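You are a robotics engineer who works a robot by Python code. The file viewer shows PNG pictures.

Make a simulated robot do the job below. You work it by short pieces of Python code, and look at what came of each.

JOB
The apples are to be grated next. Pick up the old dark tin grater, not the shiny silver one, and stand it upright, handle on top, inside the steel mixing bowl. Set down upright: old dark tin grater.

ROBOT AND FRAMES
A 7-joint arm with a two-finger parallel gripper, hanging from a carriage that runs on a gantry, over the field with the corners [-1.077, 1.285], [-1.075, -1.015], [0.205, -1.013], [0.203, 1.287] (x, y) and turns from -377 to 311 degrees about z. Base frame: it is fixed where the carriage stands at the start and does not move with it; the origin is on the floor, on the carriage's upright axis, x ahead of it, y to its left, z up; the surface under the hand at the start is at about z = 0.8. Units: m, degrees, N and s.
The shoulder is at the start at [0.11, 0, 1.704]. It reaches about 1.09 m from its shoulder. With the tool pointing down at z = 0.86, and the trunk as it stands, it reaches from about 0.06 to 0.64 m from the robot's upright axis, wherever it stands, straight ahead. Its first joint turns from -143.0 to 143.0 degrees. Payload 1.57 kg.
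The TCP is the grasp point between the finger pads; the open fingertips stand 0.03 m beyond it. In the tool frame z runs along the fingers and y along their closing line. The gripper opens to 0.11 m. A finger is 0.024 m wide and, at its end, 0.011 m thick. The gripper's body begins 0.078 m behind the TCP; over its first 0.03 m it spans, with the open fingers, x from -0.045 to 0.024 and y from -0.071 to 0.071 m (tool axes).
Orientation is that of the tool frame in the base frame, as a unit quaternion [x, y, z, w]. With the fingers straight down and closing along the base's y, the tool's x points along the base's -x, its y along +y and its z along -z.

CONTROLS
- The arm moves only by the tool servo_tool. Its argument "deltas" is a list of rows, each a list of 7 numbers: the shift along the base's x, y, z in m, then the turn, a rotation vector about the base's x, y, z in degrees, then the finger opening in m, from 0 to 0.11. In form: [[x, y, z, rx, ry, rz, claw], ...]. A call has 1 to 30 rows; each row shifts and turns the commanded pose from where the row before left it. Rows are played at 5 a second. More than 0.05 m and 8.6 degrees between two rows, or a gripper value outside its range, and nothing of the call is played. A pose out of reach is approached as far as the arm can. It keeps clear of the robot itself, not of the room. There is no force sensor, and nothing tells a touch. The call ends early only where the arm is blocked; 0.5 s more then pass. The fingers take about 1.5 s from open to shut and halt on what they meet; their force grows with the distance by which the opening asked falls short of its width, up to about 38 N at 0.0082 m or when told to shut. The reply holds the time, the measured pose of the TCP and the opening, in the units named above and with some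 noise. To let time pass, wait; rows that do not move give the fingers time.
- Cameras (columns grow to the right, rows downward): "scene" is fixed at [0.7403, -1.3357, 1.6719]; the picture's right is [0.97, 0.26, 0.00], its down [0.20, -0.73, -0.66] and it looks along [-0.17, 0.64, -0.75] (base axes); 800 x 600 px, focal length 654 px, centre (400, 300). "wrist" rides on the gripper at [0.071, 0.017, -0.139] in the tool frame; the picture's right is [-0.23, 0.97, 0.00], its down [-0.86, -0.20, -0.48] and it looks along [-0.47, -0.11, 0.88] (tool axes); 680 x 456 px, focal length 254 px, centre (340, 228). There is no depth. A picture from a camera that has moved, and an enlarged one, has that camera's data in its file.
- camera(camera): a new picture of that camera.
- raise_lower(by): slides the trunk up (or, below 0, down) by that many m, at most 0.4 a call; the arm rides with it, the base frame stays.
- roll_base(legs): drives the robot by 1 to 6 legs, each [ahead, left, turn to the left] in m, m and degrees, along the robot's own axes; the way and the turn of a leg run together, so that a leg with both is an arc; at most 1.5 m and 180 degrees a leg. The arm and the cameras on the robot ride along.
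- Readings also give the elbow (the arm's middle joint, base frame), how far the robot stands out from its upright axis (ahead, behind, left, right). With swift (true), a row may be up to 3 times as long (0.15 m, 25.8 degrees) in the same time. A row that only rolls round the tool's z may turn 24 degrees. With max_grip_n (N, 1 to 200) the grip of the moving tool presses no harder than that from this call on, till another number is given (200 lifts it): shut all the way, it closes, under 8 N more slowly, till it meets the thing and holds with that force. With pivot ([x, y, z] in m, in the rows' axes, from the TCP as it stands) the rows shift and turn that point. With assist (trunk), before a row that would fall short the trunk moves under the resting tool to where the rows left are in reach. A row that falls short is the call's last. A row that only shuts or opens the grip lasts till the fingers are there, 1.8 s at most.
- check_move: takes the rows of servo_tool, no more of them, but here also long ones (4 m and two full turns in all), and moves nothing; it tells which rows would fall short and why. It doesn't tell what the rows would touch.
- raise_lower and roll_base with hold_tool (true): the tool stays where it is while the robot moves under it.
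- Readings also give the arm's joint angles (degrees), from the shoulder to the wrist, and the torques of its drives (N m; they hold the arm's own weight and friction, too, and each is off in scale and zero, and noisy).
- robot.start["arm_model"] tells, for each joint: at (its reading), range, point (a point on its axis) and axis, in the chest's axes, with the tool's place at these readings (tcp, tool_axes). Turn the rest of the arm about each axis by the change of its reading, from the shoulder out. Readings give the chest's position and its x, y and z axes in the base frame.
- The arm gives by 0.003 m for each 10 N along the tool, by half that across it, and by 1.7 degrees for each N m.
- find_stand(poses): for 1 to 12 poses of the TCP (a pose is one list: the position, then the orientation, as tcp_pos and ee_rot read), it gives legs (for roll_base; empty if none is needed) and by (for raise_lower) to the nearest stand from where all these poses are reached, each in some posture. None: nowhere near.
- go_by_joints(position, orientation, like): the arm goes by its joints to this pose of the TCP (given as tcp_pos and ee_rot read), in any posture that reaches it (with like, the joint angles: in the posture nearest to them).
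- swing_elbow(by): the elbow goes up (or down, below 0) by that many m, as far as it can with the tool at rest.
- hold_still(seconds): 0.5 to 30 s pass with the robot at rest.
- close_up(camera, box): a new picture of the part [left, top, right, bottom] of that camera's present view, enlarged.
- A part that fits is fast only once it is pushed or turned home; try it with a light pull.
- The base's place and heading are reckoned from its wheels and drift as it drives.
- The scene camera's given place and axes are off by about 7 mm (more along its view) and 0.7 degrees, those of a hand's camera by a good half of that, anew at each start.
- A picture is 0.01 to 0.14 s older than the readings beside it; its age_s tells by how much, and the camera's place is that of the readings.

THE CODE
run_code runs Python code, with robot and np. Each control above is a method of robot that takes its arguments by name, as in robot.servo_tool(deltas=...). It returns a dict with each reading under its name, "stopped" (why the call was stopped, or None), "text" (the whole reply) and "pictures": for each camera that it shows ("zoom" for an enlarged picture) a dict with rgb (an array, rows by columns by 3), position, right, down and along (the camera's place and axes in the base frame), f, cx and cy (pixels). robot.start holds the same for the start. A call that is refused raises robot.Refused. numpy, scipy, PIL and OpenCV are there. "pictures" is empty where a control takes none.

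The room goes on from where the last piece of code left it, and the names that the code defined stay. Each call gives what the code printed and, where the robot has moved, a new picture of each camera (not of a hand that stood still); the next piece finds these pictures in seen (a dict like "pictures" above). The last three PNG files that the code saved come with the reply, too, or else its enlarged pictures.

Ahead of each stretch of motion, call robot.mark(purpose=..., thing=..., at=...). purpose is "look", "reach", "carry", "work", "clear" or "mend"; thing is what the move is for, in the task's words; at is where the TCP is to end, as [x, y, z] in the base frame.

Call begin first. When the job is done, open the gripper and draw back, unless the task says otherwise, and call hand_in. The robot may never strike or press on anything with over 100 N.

Request:
begin()

```text
The code runs in /workdir/runs/start0.
time_s: 0.0
tcp_pos: [0.1522, -0.6339, 1.175]
ee_rot: [0.0, 1.0, 0.001, 0.001]
width: 0.1101
joint angles: [45.3, 25.8, 27.4, 3.2, 10.3, -31.8, -98.5]
joint torques: [-0.57, 14.29, 2.25, 4.82, -0.07, -0.04, 0.05]
elbow: [0.184, -0.4162, 1.4791]
trunk travel left (down, up): [-0.557, 0.038]
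robot x, y, heading: [0.0002, 0.001, 0.2]
stands out: [0.349, 0.14, 0.107, 0.704]
chest position: [-0.0001, 0.0004, 1.6197]
chest axes: [[1.0, 0.0, 0.0], [0.0, 1.0, 0.0], [0.0, 0.0, 1.0]]
at 0 s; pictures: scene, wrist
```

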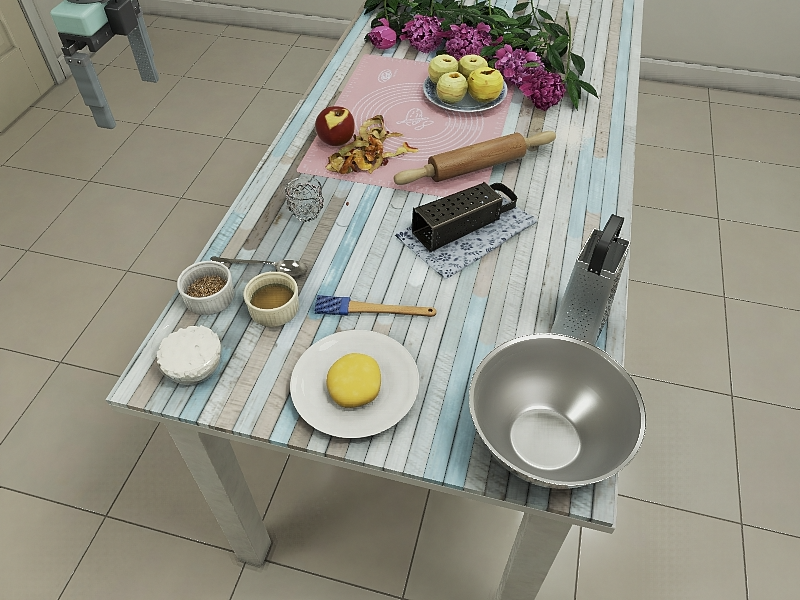

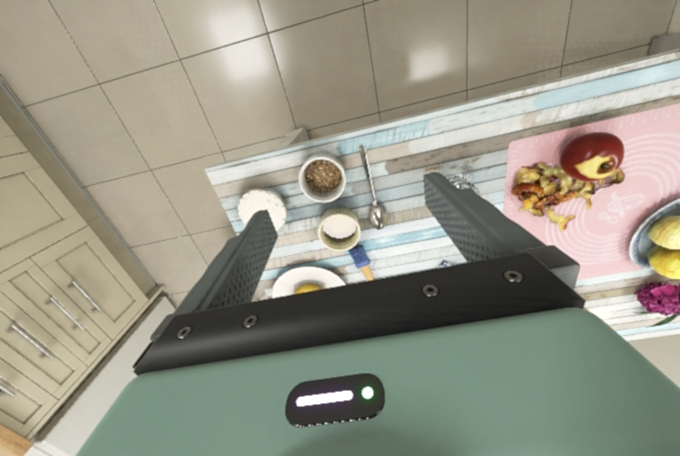

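```python
print(robot.start.keys())
for k,v in robot.start.items():
    if k not in('pictures',): print(k, v)
for c,p in robot.start['pictures'].items():
    print(c,{k:v for k,v in p.items() if k!='rgb'})
from PIL import Image
z1=robot.close_up(camera='scene',box=[390,160,550,280])
z2=robot.close_up(camera='scene',box=[440,300,680,500])
z3=robot.close_up(camera='scene',box=[500,190,680,360])
print(z1['text'])
print({k:v for k,v in z1['pictures']['zoom'].items() if k!='rgb'}, z1['pictures']['zoom']['rgb'].shape)
```

```text
dict_keys(['stopped', 'text', 'time_s', 'tcp_pos', 'ee_rot', 'width', 'joint angles', 'joint torques', 'elbow', 'trunk travel left (down, up)', 'robot x, y, heading', 'stands out', 'chest position', 'chest axes', 'pictures', 'arm_model'])
stopped None
text time_s: 0.0
tcp_pos: [0.1522, -0.6339, 1.175]
ee_rot: [0.0, 1.0, 0.001, 0.001]
width: 0.1101
joint angles: [45.3, 25.8, 27.4, 3.2, 10.3, -31.8, -98.5]
joint torques: [-0.57, 14.29, 2.25, 4.82, -0.07, -0.04, 0.05]
elbow: [0.184, -0.4162, 1.4791]
trunk travel left (down, up): [-0.557, 0.038]
robot x, y, heading: [0.0002, 0.001, 0.2]
stands out: [0.349, 0.14, 0.107, 0.704]
chest position: [-0.0001, 0.0004, 1.6197]
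chest axes: [[1.0, 0.0, 0.0], [0.0, 1.0, 0.0], [0.0, 0.0, 1.0]]
time_s 0.0
tcp_pos [0.1522, -0.6339, 1.175]
ee_rot [0.0, 1.0, 0.001, 0.001]
width 0.1101
joint angles [45.3, 25.8, 27.4, 3.2, 10.3, -31.8, -98.5]
joint torques [-0.57, 14.29, 2.25, 4.82, -0.07, -0.04, 0.05]
elbow [0.184, -0.4162, 1.4791]
trunk travel left (down, up) [-0.557, 0.038]
robot x, y, heading [0.0002, 0.001, 0.2]
stands out [0.349, 0.14, 0.107, 0.704]
chest position [-0.0001, 0.0004, 1.6197]
chest axes [[1.0, 0.0, 0.0], [0.0, 1.0, 0.0], [0.0, 0.0, 1.0]]
arm_model {'at': [45.35, 25.8, 27.35, 3.18, 10.29, -31.76, -98.49], 'range': [[-141.0, 141.0], [-24.0, 37.0], [-36.0, 36.0], [-17.0, 37.0], [-164.0, 164.0], [-39.0, 39.0], [-172.0, 172.0]], 'point': [[0.11, 0.0, 0.085], [0.1658, -0.0565, -0.0991], [0.2289, -0.1629, -0.1259], [0.1845, -0.4189, -0.1375], [0.175, -0.4831, -0.1315], [0.1528, -0.6329, -0.2105], [0.1527, -0.6329, -0.2705]], 'axis': [[0.0, 0.0, -1.0], [-2.1341, -2.1085, 0.0], [-0.3066, 0.3103, -1.9518], [-3.8834, 0.6418, 0.7121], [-0.1459, -0.985, 0.0919], [-2.9676, 0.4397, 0.0005], [-0.0002, 0.0002, -1.0]], 'slides': [False, False, False, False, False, False, False], 'tcp': [0.1527, -0.6329, -0.4435], 'tool_axes': [[-1.0, -0.0011, 0.0002], [-0.0011, 1.0, 0.0002], [-0.0002, 0.0002, -1.0]]}
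scene {'position': array([ 0.7403, -1.3357,  1.6719]), 'right': array([0.9654, 0.2608, 0.    ]), 'down': array([ 0.1963, -0.7268, -0.6582]), 'along': array([-0.1716,  0.6354, -0.7528]), 'f': 653.8, 'cx': 400.0, 'cy': 300.0, 'age_s': 0.02}
wrist {'position': array([ 0.0825, -0.6168,  1.3135]), 'right': array([0.2258, 0.9742, 0.    ]), 'down': array([ 0.8565, -0.1987,  0.4763]), 'along': array([ 0.464 , -0.1076, -0.8793]), 'f': 254.1, 'cx': 340.0, 'cy': 228.0, 'age_s': 0.016}
5.00 times; it has an f, cx and cy of its own
{'position': array([ 0.7403, -1.3357,  1.6719]), 'right': array([0.9654, 0.2608, 0.    ]), 'down': array([ 0.1963, -0.7268, -0.6582]), 'along': array([-0.1716,  0.6354, -0.7528]), 'f': 3269.1, 'cx': 50.0, 'cy': 700.0, 'age_s': 0.02} (600, 800, 3)
at 0 s; pictures: 002_zoom.png, 003_zoom.png, 004_zoom.png
```

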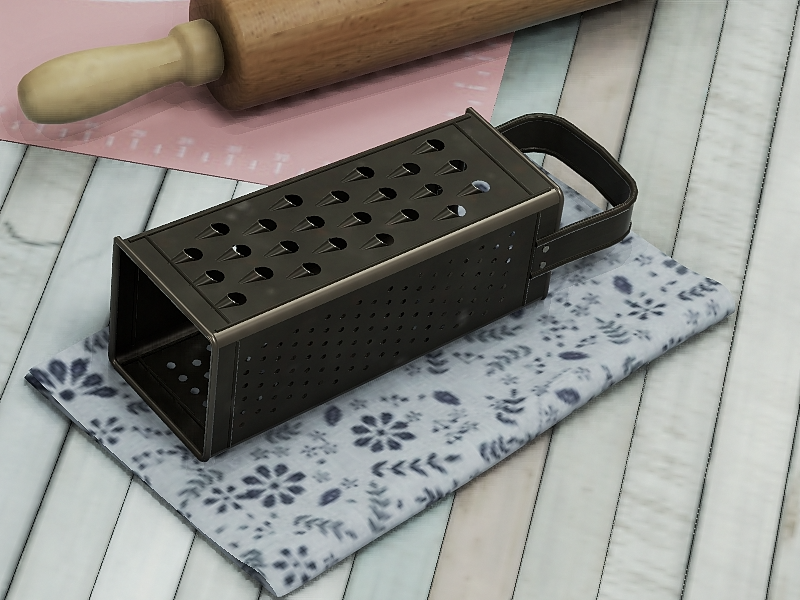

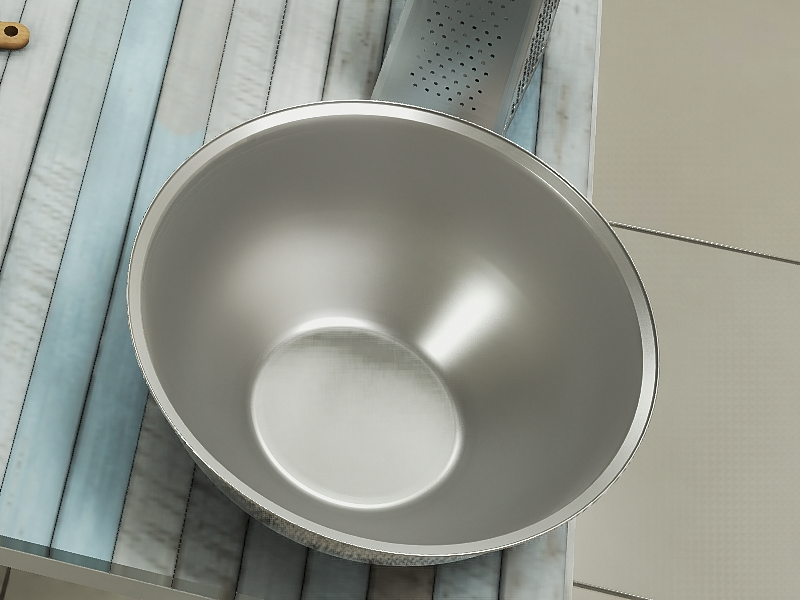

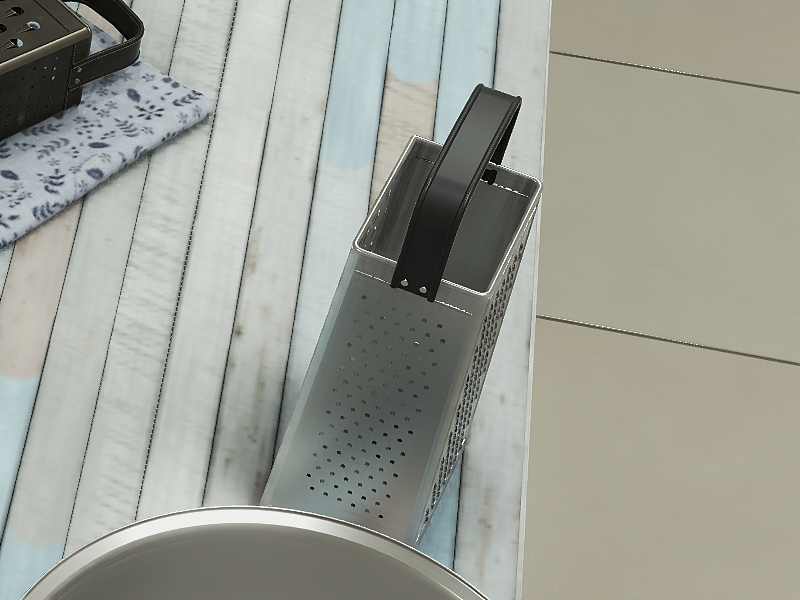

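```python
S=robot.start['pictures']['scene']; W=robot.start['pictures']['wrist']
Z1=z1['pictures']['zoom'];Z2=z2['pictures']['zoom'];Z3=z3['pictures']['zoom']
def ray(p,u,v):
    d=np.array(p['along'])+np.array(p['right'])*(u-p['cx'])/p['f']+np.array(p['down'])*(v-p['cy'])/p['f']
    return np.array(p['position']),d/np.linalg.norm(d)
def onz(p,u,v,z):
    o,d=ray(p,u,v); return o+d*(z-o[2])/d[2]
def proj(p,X):
    d=np.array(X)-np.array(p['position']); z=d@np.array(p['along'])
    return np.array([p['cx']+p['f']*(d@np.array(p['right']))/z,p['cy']+p['f']*(d@np.array(p['down']))/z])
def tri(*obs):
    A=np.zeros((3,3));b=np.zeros(3)
    for p,u,v in obs:
        o,d=ray(p,u,v);M=np.eye(3)-np.outer(d,d);A+=M;b+=M@o
    X=np.linalg.solve(A,b)
    return X,[np.round(proj(p,X)-[u,v],1) for p,u,v in obs]
np.set_printoptions(precision=4,suppress=True)
print('corner',tri((S,107,402),(W,205,169)))
print('mat corner',tri((S,297,171),(W,510,141)))
print('spoon end',tri((S,211,259),(W,362,146)))
print('ramekin',tri((S,204,279),(W,322,176)))
for n,(u,v) in dict(A=(120,240),B=(215,335),C=(205,460),D=(110,360),E=(472,110),F=(562,192),G=(547,298)).items():
    print(n,[onz(Z1,u,v,z) for z in (0.805,0.86,0.87)])
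print('table corners',onz(S,107,402,.8),onz(S,615,527,.8),onz(S,640,60,.8))
zz=robot.close_up(camera='wrist',box=[190,110,400,260])
zy=robot.close_up(camera='scene',box=[90,230,330,420])
zx=robot.close_up(camera='scene',box=[280,90,580,300])
```

```text
corner (array([ 0.1563, -0.9204,  0.7975]), [array([ 1.7, -0.3]), array([-1.2, -0.6])])
mat corner (array([ 0.2391, -0.3193,  0.811 ]), [array([-0.7,  0.9]), array([1.2, 0.5])])
spoon end (array([ 0.1812, -0.5992,  0.8098]), [array([ 1.6, -0.8]), array([-1.4, -0.9])])
ramekin (array([ 0.2131, -0.6814,  0.8469]), [array([-0.2,  0.1]), array([0.2, 0.1])])
A [array([ 0.5058, -0.3597,  0.805 ]), array([ 0.5207, -0.4216,  0.86  ]), array([ 0.5234, -0.4329,  0.87  ])]
B [array([ 0.5555, -0.4045,  0.805 ]), array([ 0.5672, -0.4636,  0.86  ]), array([ 0.5694, -0.4743,  0.87  ])]
C [array([ 0.5677, -0.4729,  0.805 ]), array([ 0.5787, -0.5277,  0.86  ]), array([ 0.5807, -0.5376,  0.87  ])]
D [array([ 0.5195, -0.429 ,  0.805 ]), array([ 0.5335, -0.4865,  0.86  ]), array([ 0.5361, -0.497 ,  0.87  ])]
E [array([ 0.6276, -0.2415,  0.805 ]), array([ 0.6348, -0.3109,  0.86  ]), array([ 0.6361, -0.3236,  0.87  ])]
F [array([ 0.6725, -0.284 ,  0.805 ]), array([ 0.6768, -0.3507,  0.86  ]), array([ 0.6775, -0.3629,  0.87  ])]
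G [array([ 0.6771, -0.3494,  0.805 ]), array([ 0.6811, -0.4119,  0.86  ]), array([ 0.6819, -0.4233,  0.87  ])]
table corners [ 0.1557 -0.9228  0.8   ] [ 0.9305 -0.9192  0.8   ] [0.9292 0.3664 0.8   ]
at 0 s; pictures: 005_zoom.png, 006_zoom.png, 007_zoom.png
```

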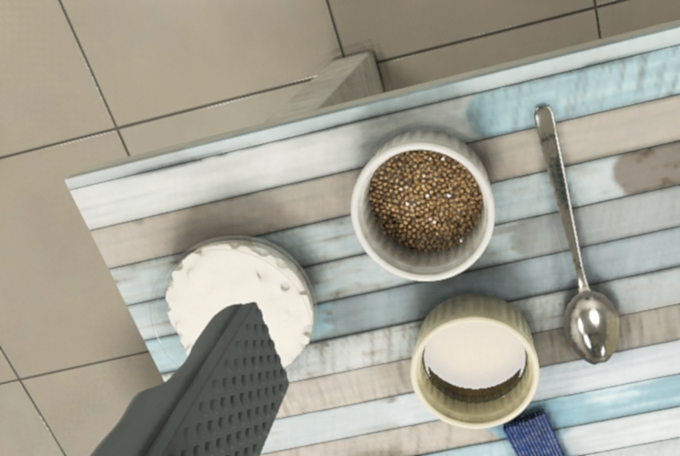

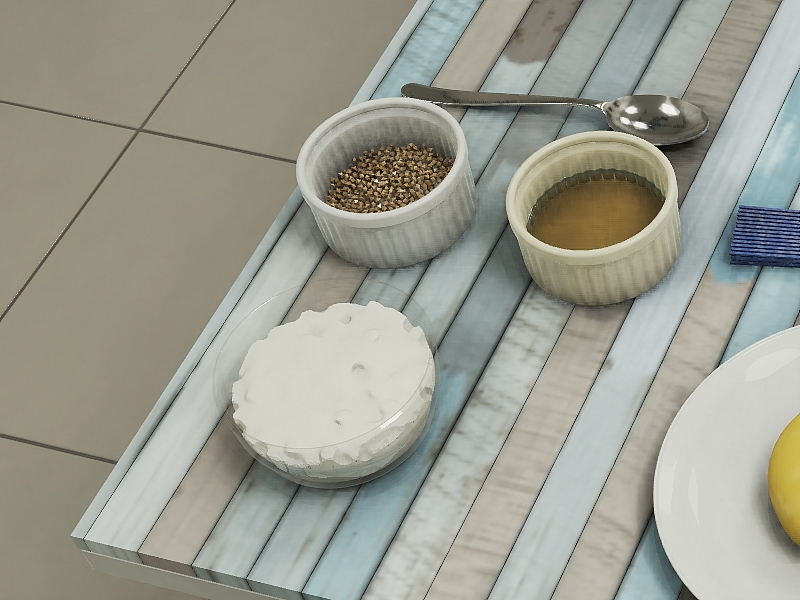

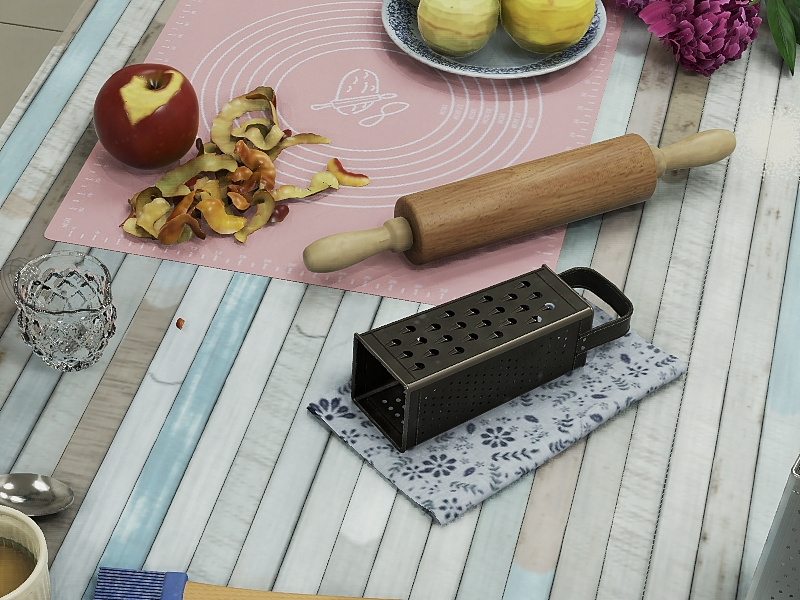

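```python
from scipy.optimize import least_squares
from scipy.spatial.transform import Rotation as R
def gr_pts(x,z0=0.805):
    cx,cy,yaw,w0,h0,w1,h1,L=x
    tilt=np.arctan2((h0-h1)/2,L)
    a=np.array([np.cos(yaw),np.sin(yaw),0]); s=np.array([-np.sin(yaw),np.cos(yaw),0]); u=np.array([0,0,1.])
    a2=a*np.cos(tilt)-u*np.sin(tilt); u2=u*np.cos(tilt)+a*np.sin(tilt)
    c=np.array([cx,cy,z0])+u2*h0/2
    P=lambda l,sw,sh,w,h:c+a2*l+s*sw*w/2+u2*sh*h/2
    return dict(A=P(0,1,1,w0,h0),B=P(0,-1,1,w0,h0),C=P(0,-1,-1,w0,h0),D=P(0,1,-1,w0,h0),E=P(L,1,1,w1,h1),F=P(L,-1,1,w1,h1),G=P(L,-1,-1,w1,h1)),c,a2,s,u2
obs=dict(A=(116,238),B=(215,335),C=(205,461),D=(109,360),E=(471,109),F=(563,192),G=(547,298))
def res(x):
    P=gr_pts(x)[0]; return np.concatenate([proj(Z1,P[k])-obs[k] for k in obs])
r=least_squares(res,[.54,-.45,.8,.07,.06,.06,.05,.16]);print(r.x,np.degrees(r.x[2]),r.fun.round(1))
gx=r.x;print(gr_pts(gx))
# bowl
rim=[(127,290),(140,222),(200,148),(270,112),(350,100),(440,112),(520,147),(600,213),(645,290),(659,370),(640,450),(580,513),(500,547),(420,555),(330,537),(240,487),(170,412),(137,347)]
bot=[(251,400),(265,358),(300,333),(340,326),(390,337),(435,370),(460,425),(450,468),(415,497),(365,507),(310,490),(268,450)]
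def fitc(p,pts,z):
    Q=np.array([onz(p,u,v,z)[:2] for u,v in pts])
    r=least_squares(lambda x:np.linalg.norm(Q-x[:2],axis=1)-x[2],[*Q.mean(0),.1]);return r.x,np.abs(r.fun).max()
for z in (.88,.89,.9,.91,.92,.93): print('rim',z,fitc(Z2,rim,z))
for z in (.8,.803,.81): print('bot',z,fitc(Z2,bot,z))
# silver grater
for n,(u,v) in dict(a=(415,135),b=(543,180),c=(490,296),d=(354,245)).items(): print(n,[onz(Z3,u,v,z) for z in (.96,.98,1.0)])
print(onz(Z3,466,438,.8),onz(Z3,417,545,.8),onz(Z3,262,500,.8))
```

```text
[ 0.5436 -0.4513  0.8317  0.065   0.0621  0.0591  0.0532  0.1649] 47.65429281419148 [-0.  -1.4 -0.4  1.4 -0.3 -0.5  0.9  0.7 -0.5  0.3  1.6 -0.2 -1.3 -0.4]
({'A': array([ 0.5207, -0.4282,  0.8671]), 'B': array([ 0.5687, -0.472 ,  0.8671]), 'C': array([ 0.5676, -0.4733,  0.805 ]), 'D': array([ 0.5195, -0.4294,  0.805 ]), 'E': array([ 0.6338, -0.3085,  0.8582]), 'F': array([ 0.6775, -0.3483,  0.8582]), 'G': array([ 0.6765, -0.3493,  0.805 ])}, array([ 0.5441, -0.4507,  0.836 ]), array([ 0.6734,  0.7388, -0.027 ]), array([-0.7391,  0.6736,  0.    ]), array([0.0182, 0.0199, 0.9996]))
rim 0.88 (array([ 0.8242, -0.7951,  0.1238]), np.float64(0.001674213557848997))
rim 0.89 (array([ 0.8232, -0.802 ,  0.1222]), np.float64(0.0016530718284128443))
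rim 0.9 (array([ 0.8221, -0.8088,  0.1206]), np.float64(0.0016319300992168467))
rim 0.91 (array([ 0.8211, -0.8156,  0.1191]), np.float64(0.0016107883696653003))
rim 0.92 (array([ 0.82  , -0.8224,  0.1175]), np.float64(0.0015896466405216775))
rim 0.93 (array([ 0.8189, -0.8293,  0.116 ]), np.float64(0.0015685049111162225))
bot 0.8 (array([ 0.8223, -0.8074,  0.0509]), np.float64(0.0010158008315112807))
bot 0.803 (array([ 0.822 , -0.8092,  0.0507]), np.float64(0.0010123057032339136))
bot 0.81 (array([ 0.8214, -0.8134,  0.0503]), np.float64(0.001004150403806088))
a [array([ 0.8383, -0.5066,  0.96  ]), array([ 0.8355, -0.5299,  0.98  ]), array([ 0.8328, -0.5532,  1.    ])]
b [array([ 0.8954, -0.5216,  0.96  ]), array([ 0.891 , -0.5445,  0.98  ]), array([ 0.8867, -0.5674,  1.    ])]
c [array([ 0.8763, -0.6004,  0.96  ]), array([ 0.8725, -0.621 ,  0.98  ]), array([ 0.8686, -0.6417,  1.    ])]
d [array([ 0.8178, -0.5847,  0.96  ]), array([ 0.8156, -0.6058,  0.98  ]), array([ 0.8135, -0.6269,  1.    ])]
[ 0.9004 -0.5366  0.8   ] [ 0.8818 -0.6101  0.8   ] [ 0.8078 -0.6019  0.8   ]
at 0 s; pictures: none, as the robot has not moved
```

```python
am=robot.start['arm_model']
AT=np.array(am['at']);RG=np.array(am['range']);PT=np.array(am['point']);AX=np.array(am['axis'])
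T0=np.array(am['tcp']);R0=np.array(am['tool_axes']).T
def fk(q,full=False):
    Rm=np.eye(3);t=np.zeros(3);pts=[]
    for i in range(7):
        pts.append(Rm@PT[i]+t)
        Ri=R.from_rotvec(AX[i]*np.radians(q[i]-AT[i])).as_matrix()
        t=t+Rm@(PT[i]-Ri@PT[i]);Rm=Rm@Ri
    if full: return Rm@T0+t,Rm@R0,np.array(pts)
    return Rm@T0+t,Rm@R0
SC=np.linalg.norm(AX,axis=1)
def ik(p,Rt,base,q0):
    bx,by,bh,cz=base;Rb=R.from_euler('z',bh,degrees=True).as_matrix()
    pl=Rb.T@(p-np.array([bx,by,cz]));Rl=Rb.T@Rt
    def f(q):
        a,b=fk(q);return np.r_[(a-pl)*10,R.from_matrix(b@Rl.T).as_rotvec()*3,(q-q0)*SC*2e-4]
    r=least_squares(f,np.clip(q0,RG[:,0]+.01,RG[:,1]-.01),bounds=(RG[:,0],RG[:,1]))
    return r.x,np.linalg.norm(r.fun[:6])
def toolR(yaw,th):
    # yaw: heading of the grater's axis; th: lean of the tool (positive = fingers point along -axis)
    Rd=np.array([[-1,0,0],[0,1,0],[0,0,-1.]])
    return R.from_euler('z',yaw,degrees=True).as_matrix()@R.from_euler('y',th,degrees=True).as_matrix()@Rd
print(toolR(47.7,45),toolR(0,-45))
P,c,a2,s,u2=gr_pts(gx)
G=c+a2*0.118;G[2]=0.843;print(G)
Rg=toolR(47.7,45)
print('pin',[onz(S,u,v,.828) for u,v in[(396,179),(432,169),(524,143),(555,135)]])
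def pose(p,Rm):return list(map(float,p))+list(map(float,R.from_matrix(Rm).as_quat()))
for yawp in (47.7,20,0,-30):
    Rp=toolR(yawp,-46.5)
    ps=[pose(G-Rg[:,2]*.12,Rg),pose(G,Rg),pose(G+[0,0,.15],Rg),pose([.822,-.809,1.08],Rp),pose([.822,-.809,.92],Rp)]
    print(yawp,robot.find_stand(poses=ps)['text'])
```

```text
[[-0.4759 -0.7396 -0.4759]
 [-0.523   0.673  -0.523 ]
 [ 0.7071  0.     -0.7071]] [[-0.7071  0.      0.7071]
 [ 0.      1.      0.    ]
 [-0.7071  0.     -0.7071]]
[ 0.6236 -0.3635  0.843 ]
pin [array([ 0.4543, -0.3081,  0.828 ]), array([ 0.5178, -0.2568,  0.828 ]), array([ 0.6897, -0.1163,  0.828 ]), array([ 0.7514, -0.069 ,  0.828 ])]
47.7 legs: [[0.15, -0.45, 0.0], [0.0, 0.0, -30.0]]
by: -0.3
20 legs: [[0.15, -0.45, 0.0]]
by: -0.2
0 legs: [[0.075, -0.375, 0.0]]
by: -0.3
-30 legs: [[0.2014, -0.2252, 0.0]]
by: -0.2
at 0 s; pictures: scene, wrist
```

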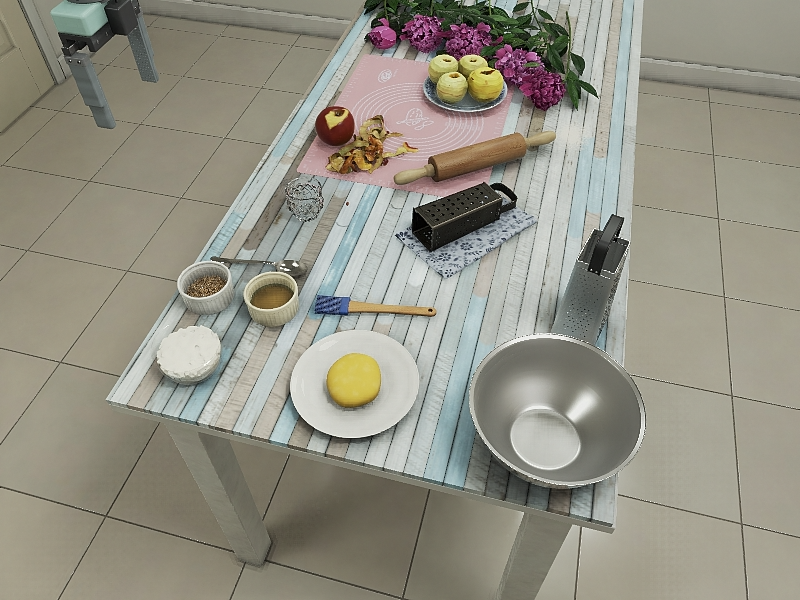

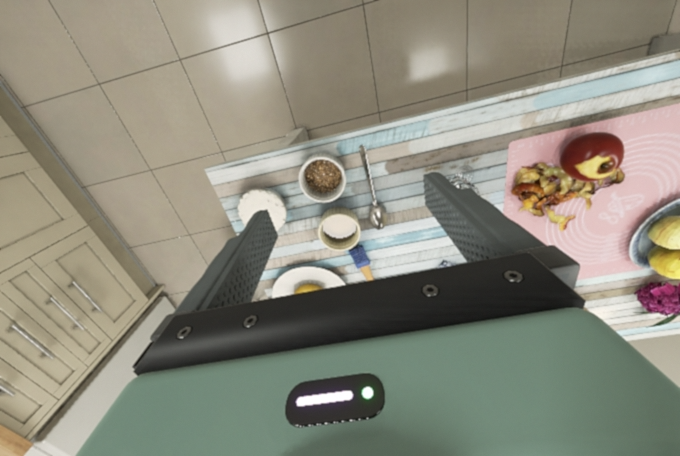

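```python
from scipy.spatial.transform import Slerp
def interp(keys,n=6):
    out=[]
    for (p0,Ra),(p1,Rb) in zip(keys[:-1],keys[1:]):
        sl=Slerp([0,1],R.from_matrix([Ra,Rb]))
        for t in np.linspace(0,1,n+1)[1:]: out.append((p0+(p1-p0)*t,sl(t).as_matrix()))
    return out
def sim(base,yawp,th=45,verbose=False):
    bx,by,bh,cz=base;Rb=R.from_euler('z',bh,degrees=True).as_matrix()
    p0=Rb@T0+[bx,by,cz];Rs=Rb@R0
    Rg=toolR(47.7,th);Rp=toolR(yawp,th-91.5)
    keys=[(p0,Rs),(G-Rg[:,2]*.12+[0,0,.04],Rg),(G,Rg),(G+[0,0,.12],Rg),(np.array([.70,-.62,1.08]),toolR((47.7+yawp)/2,-10)),(np.array([.822,-.809,1.06]),Rp),(np.array([.822,-.809,.92]),Rp),(np.array([.822,-.809,.92])-Rp[:,2]*.16,Rp)]
    q=AT.copy();mm=1e9;me=0;tot=0
    for i,(p,Rm) in enumerate(interp(keys,4)):
        q2,e=ik(p,Rm,base,q);tot+=np.abs((q2-q)*SC).sum();q=q2
        m=(np.minimum(q-RG[:,0],RG[:,1]-q)*SC).min();mm=min(mm,m);me=max(me,e)
        if verbose and i%4==3:
            pts=fk(q,True)[2]@Rb.T+[bx,by,cz];print(p,(q*SC).round(0),round(e,4),'elbow',pts[3],'wrist',pts[5])
    return round(mm,1),round(me,3),round(tot)
print(RG*SC[:,None],AT*SC)
import time;t=time.time()
for base in [(.2,-.25,0,1.42),(.2,-.35,0,1.42),(.2,-.35,20,1.42),(.2,-.25,20,1.42),(.2,-.4,40,1.42),(.2,-.3,0,1.37),(.2,-.4,0,1.47),(.2,-.3,0,1.5)]:
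    for yawp in (10,-15,-35):
        print(base,yawp,sim(base,yawp))
print(time.time()-t)
```

```text
[[-141.      141.    ]
 [ -72.0006  111.001 ]
 [ -71.9983   71.9983]
 [ -67.9996  147.999 ]
 [-163.9965  163.9965]
 [-116.9999  116.9999]
 [-172.      172.    ]] [ 45.35    77.4007  54.6987  12.7199  10.2898 -95.2799 -98.49  ]
(0.2, -0.25, 0, 1.42) 10 (np.float64(0.0), np.float64(0.353), 1686)
(0.2, -0.25, 0, 1.42) -15 (np.float64(0.0), np.float64(0.281), 1681)
(0.2, -0.25, 0, 1.42) -35 (np.float64(0.0), np.float64(0.283), 1775)
(0.2, -0.35, 0, 1.42) 10 (np.float64(0.0), np.float64(0.65), 1461)
(0.2, -0.35, 0, 1.42) -15 (np.float64(0.0), np.float64(0.657), 1546)
(0.2, -0.35, 0, 1.42) -35 (np.float64(0.0), np.float64(0.659), 1699)
(0.2, -0.35, 20, 1.42) 10 (np.float64(0.0), np.float64(0.463), 1509)
(0.2, -0.35, 20, 1.42) -15 (np.float64(0.0), np.float64(0.495), 1485)
(0.2, -0.35, 20, 1.42) -35 (np.float64(0.0), np.float64(0.52), 1502)
(0.2, -0.25, 20, 1.42) 10 (np.float64(0.0), np.float64(0.632), 1407)
(0.2, -0.25, 20, 1.42) -15 (np.float64(0.0), np.float64(0.176), 1582)
(0.2, -0.25, 20, 1.42) -35 (np.float64(0.0), np.float64(0.178), 1586)
(0.2, -0.4, 40, 1.42) 10 (np.float64(0.0), np.float64(0.452), 1384)
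(0.2, -0.4, 40, 1.42) -15 (np.float64(0.0), np.float64(0.484), 1389)
(0.2, -0.4, 40, 1.42) -35 (np.float64(0.0), np.float64(0.507), 1364)
(0.2, -0.3, 0, 1.37) 10 (np.float64(0.0), np.float64(0.814), 1642)
(0.2, -0.3, 0, 1.37) -15 (np.float64(0.0), np.float64(0.818), 1662)
(0.2, -0.3, 0, 1.37) -35 (np.float64(0.0), np.float64(0.818), 1919)
(0.2, -0.4, 0, 1.47) 10 (np.float64(0.0), np.float64(0.475), 1482)
(0.2, -0.4, 0, 1.47) -15 (np.float64(0.0), np.float64(0.626), 1556)
(0.2, -0.4, 0, 1.47) -35 (np.float64(0.0), np.float64(0.966), 2003)
(0.2, -0.3, 0, 1.5) 10 (np.float64(0.0), np.float64(0.338), 1535)
(0.2, -0.3, 0, 1.5) -15 (np.float64(0.0), np.float64(0.137), 1611)
(0.2, -0.3, 0, 1.5) -35 (np.float64(0.0), np.float64(0.546), 1575)
18.460996627807617
at 0 s; pictures: none, as the robot has not moved
```

```python
print(sim((.2,-.3,0,1.5),-15,verbose=True))
print(sim((.2,-.25,20,1.42),-15,verbose=True))
print(fk(np.zeros(7),True))
```

```text
[ 0.6807 -0.3008  0.9679] [-45.  77.  34. -43. -20. -75. -27.] 0.0001 elbow [ 0.7269 -0.1326  1.3467] wrist [ 0.7915 -0.1789  1.1326]
[ 0.6236 -0.3635  0.843 ] [-39.  56.  27. -33. -12. -64. -28.] 0.0 elbow [ 0.7033 -0.1724  1.2231] wrist [ 0.7344 -0.2416  1.0078]
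[ 0.6236 -0.3635  0.963 ] [-46.  75.  44. -57. -25. -58. -27.] 0.0 elbow [ 0.7267 -0.1641  1.3424] wrist [ 0.7344 -0.2416  1.1278]
[ 0.7  -0.62  1.08] [ 13. 111.  50. -65. -10. -38. -70.] 0.0002 elbow [ 0.5923 -0.5989  1.5247] wrist [ 0.6612 -0.6313  1.3095]
[ 0.822 -0.809  1.06 ] [  18.   81.   58.  -33.   70.  -49. -107.] 0.0001 elbow [ 0.5578 -0.6408  1.383 ] wrist [ 0.6588 -0.7652  1.2204]
[ 0.822 -0.809  0.92 ] [ 35.  58.  30.  -7.  79. -44. -97.] 0.0003 elbow [ 0.5358 -0.6509  1.2352] wrist [ 0.6588 -0.7652  1.0804]
[ 0.7099 -0.779   1.0301] [  20.   82.   72.  -63.   83.  -53. -147.] 0.0001 elbow [ 0.4827 -0.6564  1.395 ] wrist [ 0.5467 -0.7353  1.1905]
(np.float64(0.0), np.float64(0.137), 1611)
[ 0.6807 -0.3008  0.9679] [-28.  89.  55. -48. -36. -74. -34.] 0.0001 elbow [ 0.7182 -0.1125  1.3384] wrist [ 0.7915 -0.1788  1.1326]
[ 0.6236 -0.3635  0.843 ] [-20.  65.  46. -45. -21. -57. -38.] 0.0 elbow [ 0.7204 -0.141   1.2122] wrist [ 0.7344 -0.2416  1.0078]
[ 0.6236 -0.3635  0.963 ] [-30.  89.  69. -57. -45. -63. -34.] 0.0 elbow [ 0.7018 -0.1569  1.3372] wrist [ 0.7344 -0.2416  1.1278]
[ 0.7  -0.62  1.08] [106. 111. -54. -24.  26. -73. -56.] 0.0006 elbow [ 0.5045 -0.5283  1.4397] wrist [ 0.6612 -0.6313  1.3094]
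[ 0.822 -0.809  1.06 ] [ 90.  82. -15.   8.  32. -57. -50.] 0.0001 elbow [ 0.4955 -0.6233  1.2935] wrist [ 0.6588 -0.7651  1.2204]
[ 0.822 -0.809  0.92 ] [ 70.  63.  13.  22.  45. -56. -60.] 0.1603 elbow [ 0.507  -0.5953  1.1717] wrist [ 0.6526 -0.7486  1.0854]
[ 0.7099 -0.779   1.0301] [ 60.  46.  51.  74.  69. -86. -32.] 0.0 elbow [ 0.3855 -0.5822  1.1377] wrist [ 0.5467 -0.7351  1.1905]
(np.float64(0.0), np.float64(0.176), 1582)
(array([ 0.1185, -0.03  , -0.923 ]), array([[-1.    , -0.0001, -0.0001],
       [-0.0001,  1.    , -0.0001],
       [ 0.0001, -0.0001, -1.    ]]), array([[ 0.11  ,  0.    ,  0.085 ],
       [ 0.1894, -0.    , -0.0991],
       [ 0.1894, -0.0299, -0.2221],
       [ 0.211 , -0.0299, -0.4813],
       [ 0.211 , -0.0299, -0.5465],
       [ 0.1185, -0.0299, -0.69  ],
       [ 0.1185, -0.03  , -0.75  ]]))
at 0 s; pictures: none, as the robot has not moved
```

```python
def Rz(d):return R.from_euler('z',d,degrees=True).as_matrix()
def rows_from(p,Rm,keys,w=0.1):
    rows=[]
    for p1,R1 in keys:
        rows.append([*map(float,p1-p),*map(float,np.degrees(R.from_matrix(R1@Rm.T).as_rotvec())),w]);p,Rm=p1,R1
    return rows
p_now=np.array(robot.start['tcp_pos']);R_now=R.from_quat(robot.start['ee_rot']).as_matrix()
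def world_keys(yawp,th=45):
    Rg=toolR(47.7,th);Rp=toolR(yawp,th-91.5);B=np.array([.822,-.809,.92])
    return [(G-Rg[:,2]*.16,Rg),(G,Rg),(G+[0,0,.07],Rg),(np.array([.66,-.56,1.02]),toolR((47.7+yawp)/2,-5)),(np.array([.75,-.75,1.06]),Rp),(B+[0,0,.13],Rp),(B,Rp),(B-Rp[:,2]*.12+[0,0,.03],Rp)]
def emu(bx,by,h,dz,yawp,th=45):
    ks=[(Rz(-h)@(p-[bx,by,dz]),Rz(-h)@Rm) for p,Rm in world_keys(yawp,th)]
    r=robot.check_move(deltas=rows_from(p_now,R_now,ks));return r,ks
for cand in [(.2,-.42,60,-.17,-20),(.2,-.42,45,-.17,-20),(.2,-.42,45,-.22,-20),(.2,-.42,30,-.17,0),(.2,-.35,45,-.22,-30)]:
    r,ks=emu(*cand);print(cand,ks[0][0],r['text'],'\n')
print(r.keys())
```

```text
(0.2, -0.42, 60, -0.17, -20) [ 0.3712 -0.3627  1.1261] would fall short: row 4, 5, 6, 7, 8 (row 4: joint 2, 3, 4 at its end (1 is at the shoulder); short by 0.192 m and 51.0 degrees; another posture of the arm reaches the last pose; with assist the robot looks for a place from which the rows are in reach) 

(0.2, -0.42, 45, -0.17, -20) [ 0.4525 -0.2543  1.1261] would fall short: row 1, 2, 3, 4, 5 (row 1: joint 3, 6 at its end (1 is at the shoulder); short by 0.207 m and 19.0 degrees; another posture of the arm reaches the last pose; with assist the robot looks for a place from which the rows are in reach) 

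(0.2, -0.42, 45, -0.22, -20) [ 0.4525 -0.2543  1.1761] would fall short: row 1, 2, 3, 4, 5 (row 1: joint 3, 6 at its end (1 is at the shoulder); short by 0.279 m and 27.0 degrees; another posture of the arm reaches the last pose; with assist the robot looks for a place from which the rows are in reach) 

(0.2, -0.42, 30, -0.17, 0) [ 0.5028 -0.1285  1.1261] would fall short: row 1, 2, 3, 4, 5 (row 1: joint 3, 6 at its end (1 is at the shoulder); short by 0.191 m and 15.0 degrees; another posture of the arm reaches the last pose; with assist the robot looks for a place from which the rows are in reach) 

(0.2, -0.35, 45, -0.22, -30) [ 0.403  -0.3038  1.1761] would fall short: row 1, 2, 3, 4, 5 (row 1: joint 3, 6 at its end (1 is at the shoulder); short by 0.219 m and 24.0 degrees; another posture of the arm reaches the last pose; with assist the robot looks for a place from which the rows are in reach) 

dict_keys(['stopped', 'text', 'would fall short', 'pictures'])
at 0 s; pictures: scene, wrist
```

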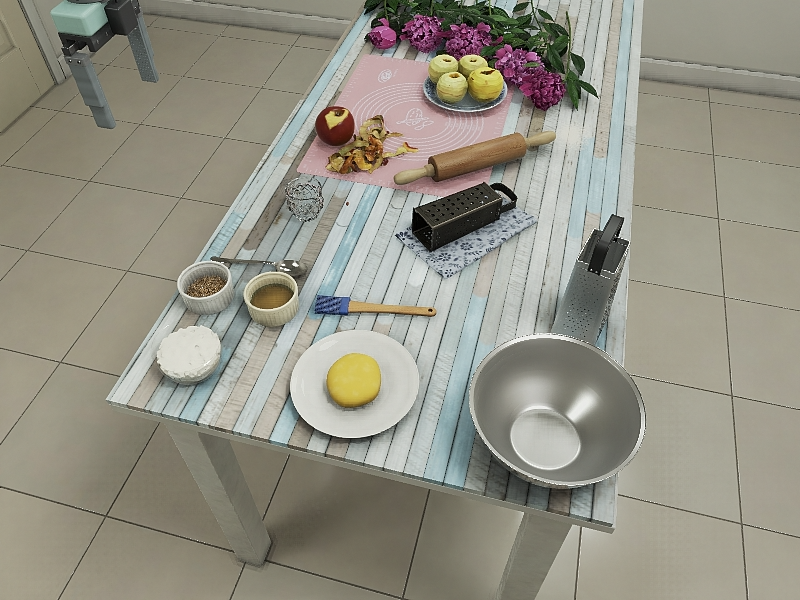

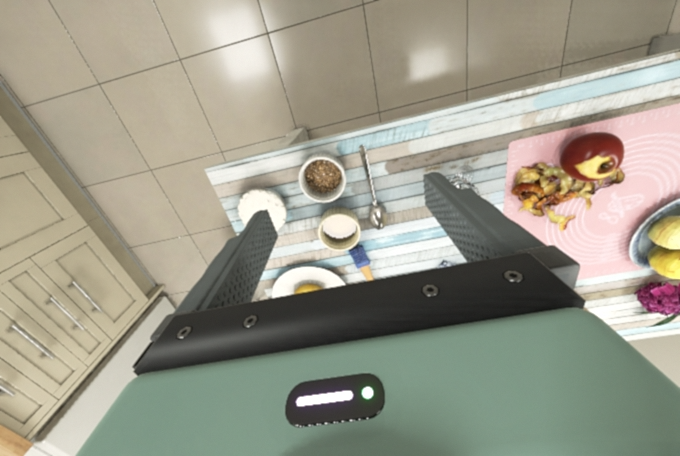

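```python
RGa=RG*SC[:,None]
def rod(k,a):
    K=np.array([[0,-k[2],k[1]],[k[2],0,-k[0]],[-k[1],k[0],0]]);return np.eye(3)+np.sin(a)*K+(1-np.cos(a))*K@K
UA=AX/SC[:,None];ATa=np.radians(AT*SC)
def fkj(q):
    Rm=np.eye(3);t=np.zeros(3);pts=[];axs=[]
    for i in range(7):
        pts.append(Rm@PT[i]+t);axs.append(Rm@UA[i])
        Ri=rod(UA[i],q[i]-ATa[i]);t=t+Rm@(PT[i]-Ri@PT[i]);Rm=Rm@Ri
    p=Rm@T0+t;pts=np.array(pts);axs=np.array(axs)
    return p,Rm@R0,np.vstack([np.cross(axs,p-pts).T,axs.T]),pts
lo,hi=np.radians(RGa).T; lo=lo.copy(); lo[3]=np.radians(-27)
def track(keys,q,n=12,k0=0.02):
    p,Rm,_,_=fkj(q);out=[]
    for (p1,R1) in keys:
        worst=1e9;wj=0;err=0
        for pt,Rt in interp([(p,Rm),(p1,R1)],n):
            for it in range(4):
                a,b,J,pts=fkj(q);e=np.r_[pt-a,R.from_matrix(Rt@b.T).as_rotvec()]
                Ji=J.T@np.linalg.inv(J@J.T+1e-5*np.eye(6))
                g=1/(q-lo+.02)**2-1/(hi-q+.02)**2
                dn=(np.eye(7)-Ji@J)@g*k0;dn*=min(1,.03/(np.linalg.norm(dn)+1e-9))
                dq=Ji@e;dq*=min(1,.3/(np.linalg.norm(dq)+1e-9))
                q=np.clip(q+dq+(dn if it<3 else 0),lo,hi)
            m=np.degrees(np.minimum(q-lo,hi-q))
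            if m.min()<worst:worst=m.min();wj=m.argmin()+1
            err=max(err,np.linalg.norm(fkj(q)[0]-pt))
        p,Rm=p1,R1;out.append((worst,wj,err,np.degrees(q)))
    return out,q
def loc(keys,bx,by,h,dz):return [(Rz(-h)@(p-[bx,by,1.6197+dz]),Rz(-h)@Rm) for p,Rm in keys]
def show(o):
    for w,j,e,q in o:print('   m %.0f j%d err %.3f'%(w,j,e),q.round(0))
for cand in [(.2,-.42,60,-.17,-20),(.2,-.42,60,-.12,-20),(.2,-.30,40,-.2,-30),(.2,0,40,-.2,-20),(.2,-.1,40,-.17,-20),(.1,0,47,-.25,-20)]:
    print(cand);show(track(loc(world_keys(cand[4]),*cand[:4]),ATa.copy())[0])
```

```text
(0.2, -0.42, 60, -0.17, -20)
   m 7 j3 err 0.000 [   5.   72.   45.  -10.  -15. -103.  -38.]
   m 16 j6 err 0.000 [ -3.  48.  54. -11.   5. -88. -44.]
   m 6 j3 err 0.000 [ -9.  57.  66. -20.  -3. -88. -49.]
   m 0 j3 err 1.081 [-120.  111.   72.    8.  -94.  -66.  -14.]
   m 0 j1 err 1.120 [-141.  111.   72.  148.  -48.  -73. -111.]
   m 0 j1 err 1.049 [-141.  -33.   57.  148. -164.   15. -155.]
   m 0 j1 err 0.940 [-110.  -22.   -7.  -27.  -81. -116. -112.]
   m 0 j4 err 0.449 [ -48.  -60.   17.  -27. -160.  -91.  -36.]
(0.2, -0.42, 60, -0.12, -20)
   m 9 j3 err 0.000 [  11.   66.   35.   -4.  -11. -103.  -35.]
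   m 17 j6 err 0.000 [  8.  46.  40.  -4.   2. -88. -37.]
   m 13 j4 err 0.000 [ -5.  49.  58. -14.   4. -88. -46.]
   m 0 j3 err 0.476 [-21. 111.  72. -27. -58. -45. -36.]
   m 0 j2 err 1.271 [-141.    4.   70.  148. -164.  -54.  -83.]
   m 0 j1 err 0.875 [ -96.  -67.   37.  -26. -164. -117. -172.]
   m 0 j5 err 0.738 [ -63.  -72.   40.    1. -156. -101. -170.]
   m 0 j5 err 0.382 [  23.  -37.   72.  -17. -164.  -64.  -57.]
(0.2, -0.3, 40, -0.2, -30)
   m 0 j3 err 0.014 [-22.  74.  65. -19. -20. -93. -49.]
   m 4 j3 err 0.000 [-25.  43.  67. -21.   8. -79. -57.]
   m 0 j3 err 0.040 [-29.  54.  72. -27.  -4. -78. -61.]
   m 0 j3 err 1.060 [-141.  111.   72.   72.  -89.  -87.  -27.]
   m 0 j1 err 1.065 [-141.  111.   72.  148.  -51. -101. -136.]
   m 0 j1 err 1.149 [-141.  111.   72.  148.  -60. -117. -172.]
   m 0 j1 err 1.174 [-141.  111.   72.  148.  -67. -117. -172.]
   m 0 j1 err 1.164 [-141.  111.   72.  148.  -65. -116. -172.]
(0.2, 0, 40, -0.2, -20)
   m 15 j3 err 0.000 [ 15.  70.  55.  -6. -27. -84. -71.]
   m 18 j3 err 0.000 [ 30.  52.  45.   4. -19. -76. -72.]
   m 16 j3 err 0.000 [ 23.  62.  56.  -7. -23. -72. -77.]
   m 5 j6 err 0.036 [  90.   77.   10.   37.    1. -112.  -76.]
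   m 6 j6 err 0.179 [ 99.  82.  11.  24.  24. -88. -63.]
   m 29 j2 err 0.233 [ 97.  82.  11.  25.  23. -80. -60.]
   m 30 j2 err 0.259 [ 95.  76.  12.  31.  19. -79. -63.]
   m 36 j2 err 0.249 [ 97.  75.  13.  32.  21. -80. -66.]
(0.2, -0.1, 40, -0.17, -20)
   m 9 j3 err 0.000 [  1.  66.  59. -12. -21. -83. -63.]
   m 13 j3 err 0.000 [ 12.  45.  52.  -5.  -8. -73. -64.]
   m 9 j3 err 0.000 [  6.  55.  63. -17. -14. -69. -69.]
   m 8 j3 err 0.000 [ 62.  85.  46.   2.   8. -88. -82.]
   m 26 j2 err 0.073 [ 98.  79.  10.  18.  29. -73. -60.]
   m 32 j2 err 0.148 [ 95.  79.  10.  22.  24. -72. -59.]
   m 32 j2 err 0.181 [ 92.  71.  13.  30.  23. -71. -62.]
   m 40 j2 err 0.170 [ 95.  71.  15.  30.  29. -74. -64.]
(0.1, 0, 47, -0.25, -20)
   m 5 j6 err 0.009 [  57.   74.    4.   18.  -39. -111.  -70.]
   m 8 j6 err 0.021 [  69.   59.    0.   30.  -40. -104.  -73.]
   m 10 j6 err 0.018 [  83.   68.  -21.   19.  -49. -106.  -70.]
   m 2 j6 err 0.114 [  89.   80.    6.   35.   -4. -115.  -72.]
   m 4 j6 err 0.259 [ 97.  87.  11.  21.  14. -94. -63.]
   m 24 j2 err 0.307 [ 98.  85.  11.  25.  19. -85. -55.]
   m 26 j2 err 0.307 [ 96.  80.  12.  30.  17. -79. -55.]
   m 32 j2 err 0.298 [ 97.  79.  12.  32.  17. -80. -58.]
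at 0 s; pictures: none, as the robot has not moved
```

```python
lo,hi=np.radians(RGa).T.copy(); hi[3]=np.radians(30)
for cand in [(.2,-.42,60,-.17,-20),(.2,-.42,60,-.08,-20),(.2,-.30,40,-.14,-30),(.2,-.2,0,-.14,-30),(.2,-.3,0,-.1,-30),(.2,0,40,-.2,-20),(.2,-.1,40,-.17,-20)]:
    print(cand);show(track(loc(world_keys(cand[4]),*cand[:4]),ATa.copy())[0])
```

```text
(0.2, -0.42, 60, -0.17, -20)
   m 7 j3 err 0.000 [ 17.  79.  28. -22. -19. -96. -30.]
   m 23 j6 err 0.000 [ 27.  66.  21. -33. -17. -73. -26.]
   m 23 j4 err 0.000 [ 19.  76.  34. -45. -22. -71. -28.]
   m 0 j2 err 0.022 [ 54. 111.  60. -68. -28. -36. -43.]
   m 0 j2 err 0.274 [  49.  106.   72.  -66.   73.  -31. -148.]
   m 0 j3 err 0.943 [  18.   77.   72.  -30. -117.   28. -172.]
   m 0 j7 err 0.111 [ 114.   46.  -19.   14. -163.   19. -172.]
   m 0 j5 err 0.400 [  98.   41.    3.   30. -164.  115. -172.]
(0.2, -0.42, 60, -0.08, -20)
   m 10 j3 err 0.000 [  28.   64.   12.   -2.  -15. -103.  -27.]
   m 16 j6 err 0.000 [ 37.  50.   7.  -2. -17. -88. -24.]
   m 31 j6 err 0.000 [ 33.  64.  12. -29. -19. -75. -22.]
   m 8 j4 err 0.000 [ 55.  93.  60. -60.   3. -30. -71.]
   m 0 j3 err 0.063 [  63.   79.   72.  -68.  106.  -48. -152.]
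   m 1 j3 err 0.000 [  80.   74.   44.  -35.   88.  -38. -112.]
   m 11 j4 err 0.028 [106.  54.   3.  19.  39. -37. -57.]
   m 0 j1 err 0.058 [141.  71. -41. -24.  45. -14. -72.]
(0.2, -0.3, 40, -0.14, -30)
   m 0 j3 err 0.002 [ -1.  75.  37. -31. -22. -82. -35.]
   m 33 j4 err 0.000 [ 11.  60.  27. -33. -19. -64. -32.]
   m 22 j4 err 0.000 [  3.  69.  40. -46. -24. -60. -34.]
   m 7 j2 err 0.000 [ 49. 104.  54. -58. -11. -39. -63.]
   m 0 j3 err 0.007 [  51.   88.   72.  -51.   83.  -38. -123.]
   m 3 j3 err 0.000 [ 79.  83.  24. -19.  51. -33. -68.]
   m 7 j4 err 0.024 [ 89.  61.   5.  19.  29. -40. -42.]
   m 11 j4 err 0.012 [122.  83. -33. -29.  45. -16. -60.]
(0.2, -0.2, 0, -0.14, -30)
   m 0 j3 err 0.084 [-39.  77.  38. -41. -25. -73. -33.]
   m 26 j4 err 0.000 [-30.  58.  31. -38. -20. -57. -33.]
   m 19 j4 err 0.000 [-39.  67.  46. -49. -25. -55. -37.]
   m 7 j2 err 0.000 [ 14. 104.  53. -58. -10. -40. -68.]
   m 5 j3 err 0.000 [  19.   88.   67.  -51.   81.  -39. -123.]
   m 10 j3 err 0.000 [ 43.  81.  22. -13.  48. -37. -64.]
   m 3 j4 err 0.033 [ 52.  62.   6.  20.  32. -43. -47.]
   m 10 j4 err 0.020 [ 84.  82. -31. -25.  44. -20. -62.]
(0.2, -0.3, 0, -0.1, -30)
   m 0 j3 err 0.100 [-43.  71.  28. -30. -15. -82. -27.]
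   m 35 j4 err 0.000 [-31.  55.  17. -30. -15. -66. -23.]
   m 21 j4 err 0.000 [-38.  65.  28. -47. -18. -59. -25.]
   m 2 j4 err 0.000 [ -3. 100.  69. -66.  -9. -27. -66.]
   m 0 j3 err 0.932 [ -64.  111.   56.  -68.   -5.  -18. -172.]
   m 0 j2 err 1.290 [-141.  111.   72.  -68. -164. -117. -172.]
   m 0 j1 err 1.341 [-141.  111.   72.  -68. -164. -117. -172.]
   m 0 j1 err 1.332 [-141.  111.   72.  -68. -164. -117. -172.]
(0.2, 0, 40, -0.2, -20)
   m 15 j3 err 0.000 [ 27.  80.  40. -24. -38. -76. -59.]
   m 32 j2 err 0.000 [ 48.  65.  23. -19. -38. -66. -55.]
   m 34 j2 err 0.000 [ 42.  77.  32. -33. -43. -62. -55.]
   m 0 j4 err 0.071 [  86.   77.   16.   30.    2. -112.  -78.]
   m 0 j4 err 0.195 [ 98.  82.  11.  28.  13. -95. -69.]
   m 2 j4 err 0.240 [ 98.  83.  12.  27.  18. -83. -65.]
   m 2 j4 err 0.261 [ 96.  79.  12.  28.  17. -76. -68.]
   m 2 j4 err 0.249 [ 98.  79.  12.  28.  21. -76. -71.]
(0.2, -0.1, 40, -0.17, -20)
   m 9 j3 err 0.000 [ 15.  77.  43. -29. -33. -75. -50.]
   m 31 j3 err 0.000 [ 33.  62.  28. -27. -33. -62. -46.]
   m 28 j4 err 0.000 [ 27.  73.  39. -40. -38. -58. -46.]
   m 18 j2 err 0.000 [ 77.  92.  26. -13.   4. -77. -77.]
   m 12 j4 err 0.071 [101.  80.   6.  17.  27. -72. -61.]
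   m 12 j4 err 0.148 [100.  82.   4.  18.  21. -69. -63.]
   m 0 j4 err 0.184 [ 93.  71.  13.  29.  25. -72. -61.]
   m 1 j4 err 0.173 [ 96.  73.  13.  27.  29. -72. -66.]
at 0 s; pictures: none, as the robot has not moved
```

```python
B=np.array([.822,-.809,.92])
def planA(b1,dz,U,yawU,dh,endp,th=45,chk=False):
    bx,by,h=b1
    Rg=toolR(47.7,th);RU=toolR(yawU,th-91.5)
    k1=[(G-Rg[:,2]*.12+[0,0,.01],Rg),(G,Rg),(G+[0,0,.05],Rg),(U,RU)]
    rel=Rz(dh)@(U-[bx,by,0]); b2=(bx,endp[1]-rel[1],h+dh); end=rel+[b2[0],b2[1],0]
    Rp=Rz(dh)@RU
    k2=[(B+[0,0,.10],Rp),(B,Rp),(B-Rp[:,2]*.13+[0,0,.02],Rp)]
    L=loc(k1,bx,by,h,dz)+loc(k2,*b2,dz)
    print('hand after roll 1',Rz(h)@(T0+[0,0,1.6197+dz])+[bx,by,0],'b2',np.round(b2,3),'end',end)
    show(track(L,ATa.copy())[0])
    if chk:
        ks=[(p+[0,0,1.6197],Rm) for p,Rm in L];print(robot.check_move(deltas=rows_from(p_now,R_now,ks))['text'])
for U,yawU,dh in [((.65,-.45,1.06),10,15),((.65,-.45,1.06),-10,15),((.67,-.47,1.06),-10,10),((.67,-.47,1.06),-25,10),((.68,-.42,1.06),10,10)]:
    print(U,yawU,dh);planA((.19,.03,42),-.19,np.array(U),yawU,dh,(.76,-.79),chk=True)
```

```text
(0.65, -0.45, 1.06) 10 15
hand after roll 1 [ 0.727  -0.3382  0.9862] b2 [ 0.19  -0.445 57.   ] end [ 0.7586 -0.79    1.06  ]
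   m 17 j3 err 0.000 [ 40.  74.  31. -15. -37. -77. -63.]
   m 34 j4 err 0.000 [ 62.  62.  10.  -4. -41. -76. -60.]
   m 36 j4 err 0.000 [ 58.  72.  15. -20. -43. -69. -57.]
   m 14 j2 err 0.000 [  97.   93.   29.  -31.   48.  -73. -113.]
   m 10 j4 err 0.006 [100.  72.  17.  20.  51. -87. -84.]
   m 8 j4 err 0.042 [100.  65.  15.  22.  48. -85. -91.]
   m 8 j4 err 0.036 [114.  81.   9.  -3.  48. -82. -99.]
would fall short: row 6, 7 (row 6: the arm can't take that pose from this posture; short by 0.06 m and 0.0 degrees; another posture of the arm reaches the last pose; with assist the robot looks for a place from which the rows are in reach)
(0.65, -0.45, 1.06) -10 15
hand after roll 1 [ 0.727  -0.3382  0.9862] b2 [ 0.19  -0.445 57.   ] end [ 0.7586 -0.79    1.06  ]
   m 17 j3 err 0.000 [ 40.  74.  31. -15. -37. -77. -63.]
   m 34 j4 err 0.000 [ 62.  62.  10.  -4. -41. -76. -60.]
   m 36 j4 err 0.000 [ 58.  72.  15. -20. -43. -69. -57.]
   m 11 j2 err 0.000 [  84.   99.   50.  -50.   53.  -52. -118.]
   m 13 j2 err 0.000 [  88.   87.   33.  -28.   58.  -56. -102.]
   m 26 j2 err 0.000 [ 95.  69.  22.  -6.  62. -56. -95.]
   m 18 j2 err 0.000 [  89.   93.   47.  -47.   57.  -56. -122.]
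every row is in reach
(0.67, -0.47, 1.06) -10 10
hand after roll 1 [ 0.727  -0.3382  0.9862] b2 [ 0.19  -0.381 52.   ] end [ 0.7495 -0.79    1.06  ]
   m 17 j3 err 0.000 [ 40.  74.  31. -15. -37. -77. -63.]
   m 34 j4 err 0.000 [ 62.  62.  10.  -4. -41. -76. -60.]
   m 36 j4 err 0.000 [ 58.  72.  15. -20. -43. -69. -57.]
   m 13 j2 err 0.000 [  88.   96.   40.  -44.   55.  -53. -111.]
   m 16 j2 err 0.000 [ 92.  82.  23. -10.  53. -59. -86.]
   m 8 j4 err 0.019 [103.  66.   6.  15.  45. -61. -75.]
   m 16 j4 err 0.010 [ 115.   91.    3.  -42.   64.  -47. -111.]
every row is in reach
(0.67, -0.47, 1.06) -25 10
hand after roll 1 [ 0.727  -0.3382  0.9862] b2 [ 0.19  -0.381 52.   ] end [ 0.7495 -0.79    1.06  ]
   m 17 j3 err 0.000 [ 40.  74.  31. -15. -37. -77. -63.]
   m 34 j4 err 0.000 [ 62.  62.  10.  -4. -41. -76. -60.]
   m 36 j4 err 0.000 [ 58.  72.  15. -20. -43. -69. -57.]
   m 11 j2 err 0.000 [  75.   99.   58.  -52.   62.  -40. -115.]
   m 13 j2 err 0.000 [ 82.  87.  35. -30.  61. -41. -92.]
   m 26 j2 err 0.000 [ 89.  69.  23.  -7.  62. -42. -82.]
   m 10 j3 err 0.000 [  74.   94.   62.  -56.   71.  -42. -128.]
every row is in reach
(0.68, -0.42, 1.06) 10 10
hand after roll 1 [ 0.727  -0.3382  0.9862] b2 [ 0.19  -0.432 52.   ] end [ 0.7507 -0.79    1.06  ]
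   m 17 j3 err 0.000 [ 40.  74.  31. -15. -37. -77. -63.]
   m 34 j4 err 0.000 [ 62.  62.  10.  -4. -41. -76. -60.]
   m 36 j4 err 0.000 [ 58.  72.  15. -20. -43. -69. -57.]
   m 13 j2 err 0.000 [  92.   95.   31.  -39.   49.  -67. -116.]
   m 17 j2 err 0.000 [ 95.  79.  18.   1.  51. -77. -91.]
   m 8 j4 err 0.029 [ 96.  64.  16.  22.  50. -81. -88.]
   m 7 j4 err 0.023 [  78.   75.   52.    3.   58.  -92. -101.]
would fall short: row 6 (row 6: the arm can't take that pose from this posture; short by 0.019 m and 0.0 degrees; another posture of the arm reaches the last pose; with assist the robot looks for a place from which the rows are in reach)
at 0 s; pictures: scene, wrist
```

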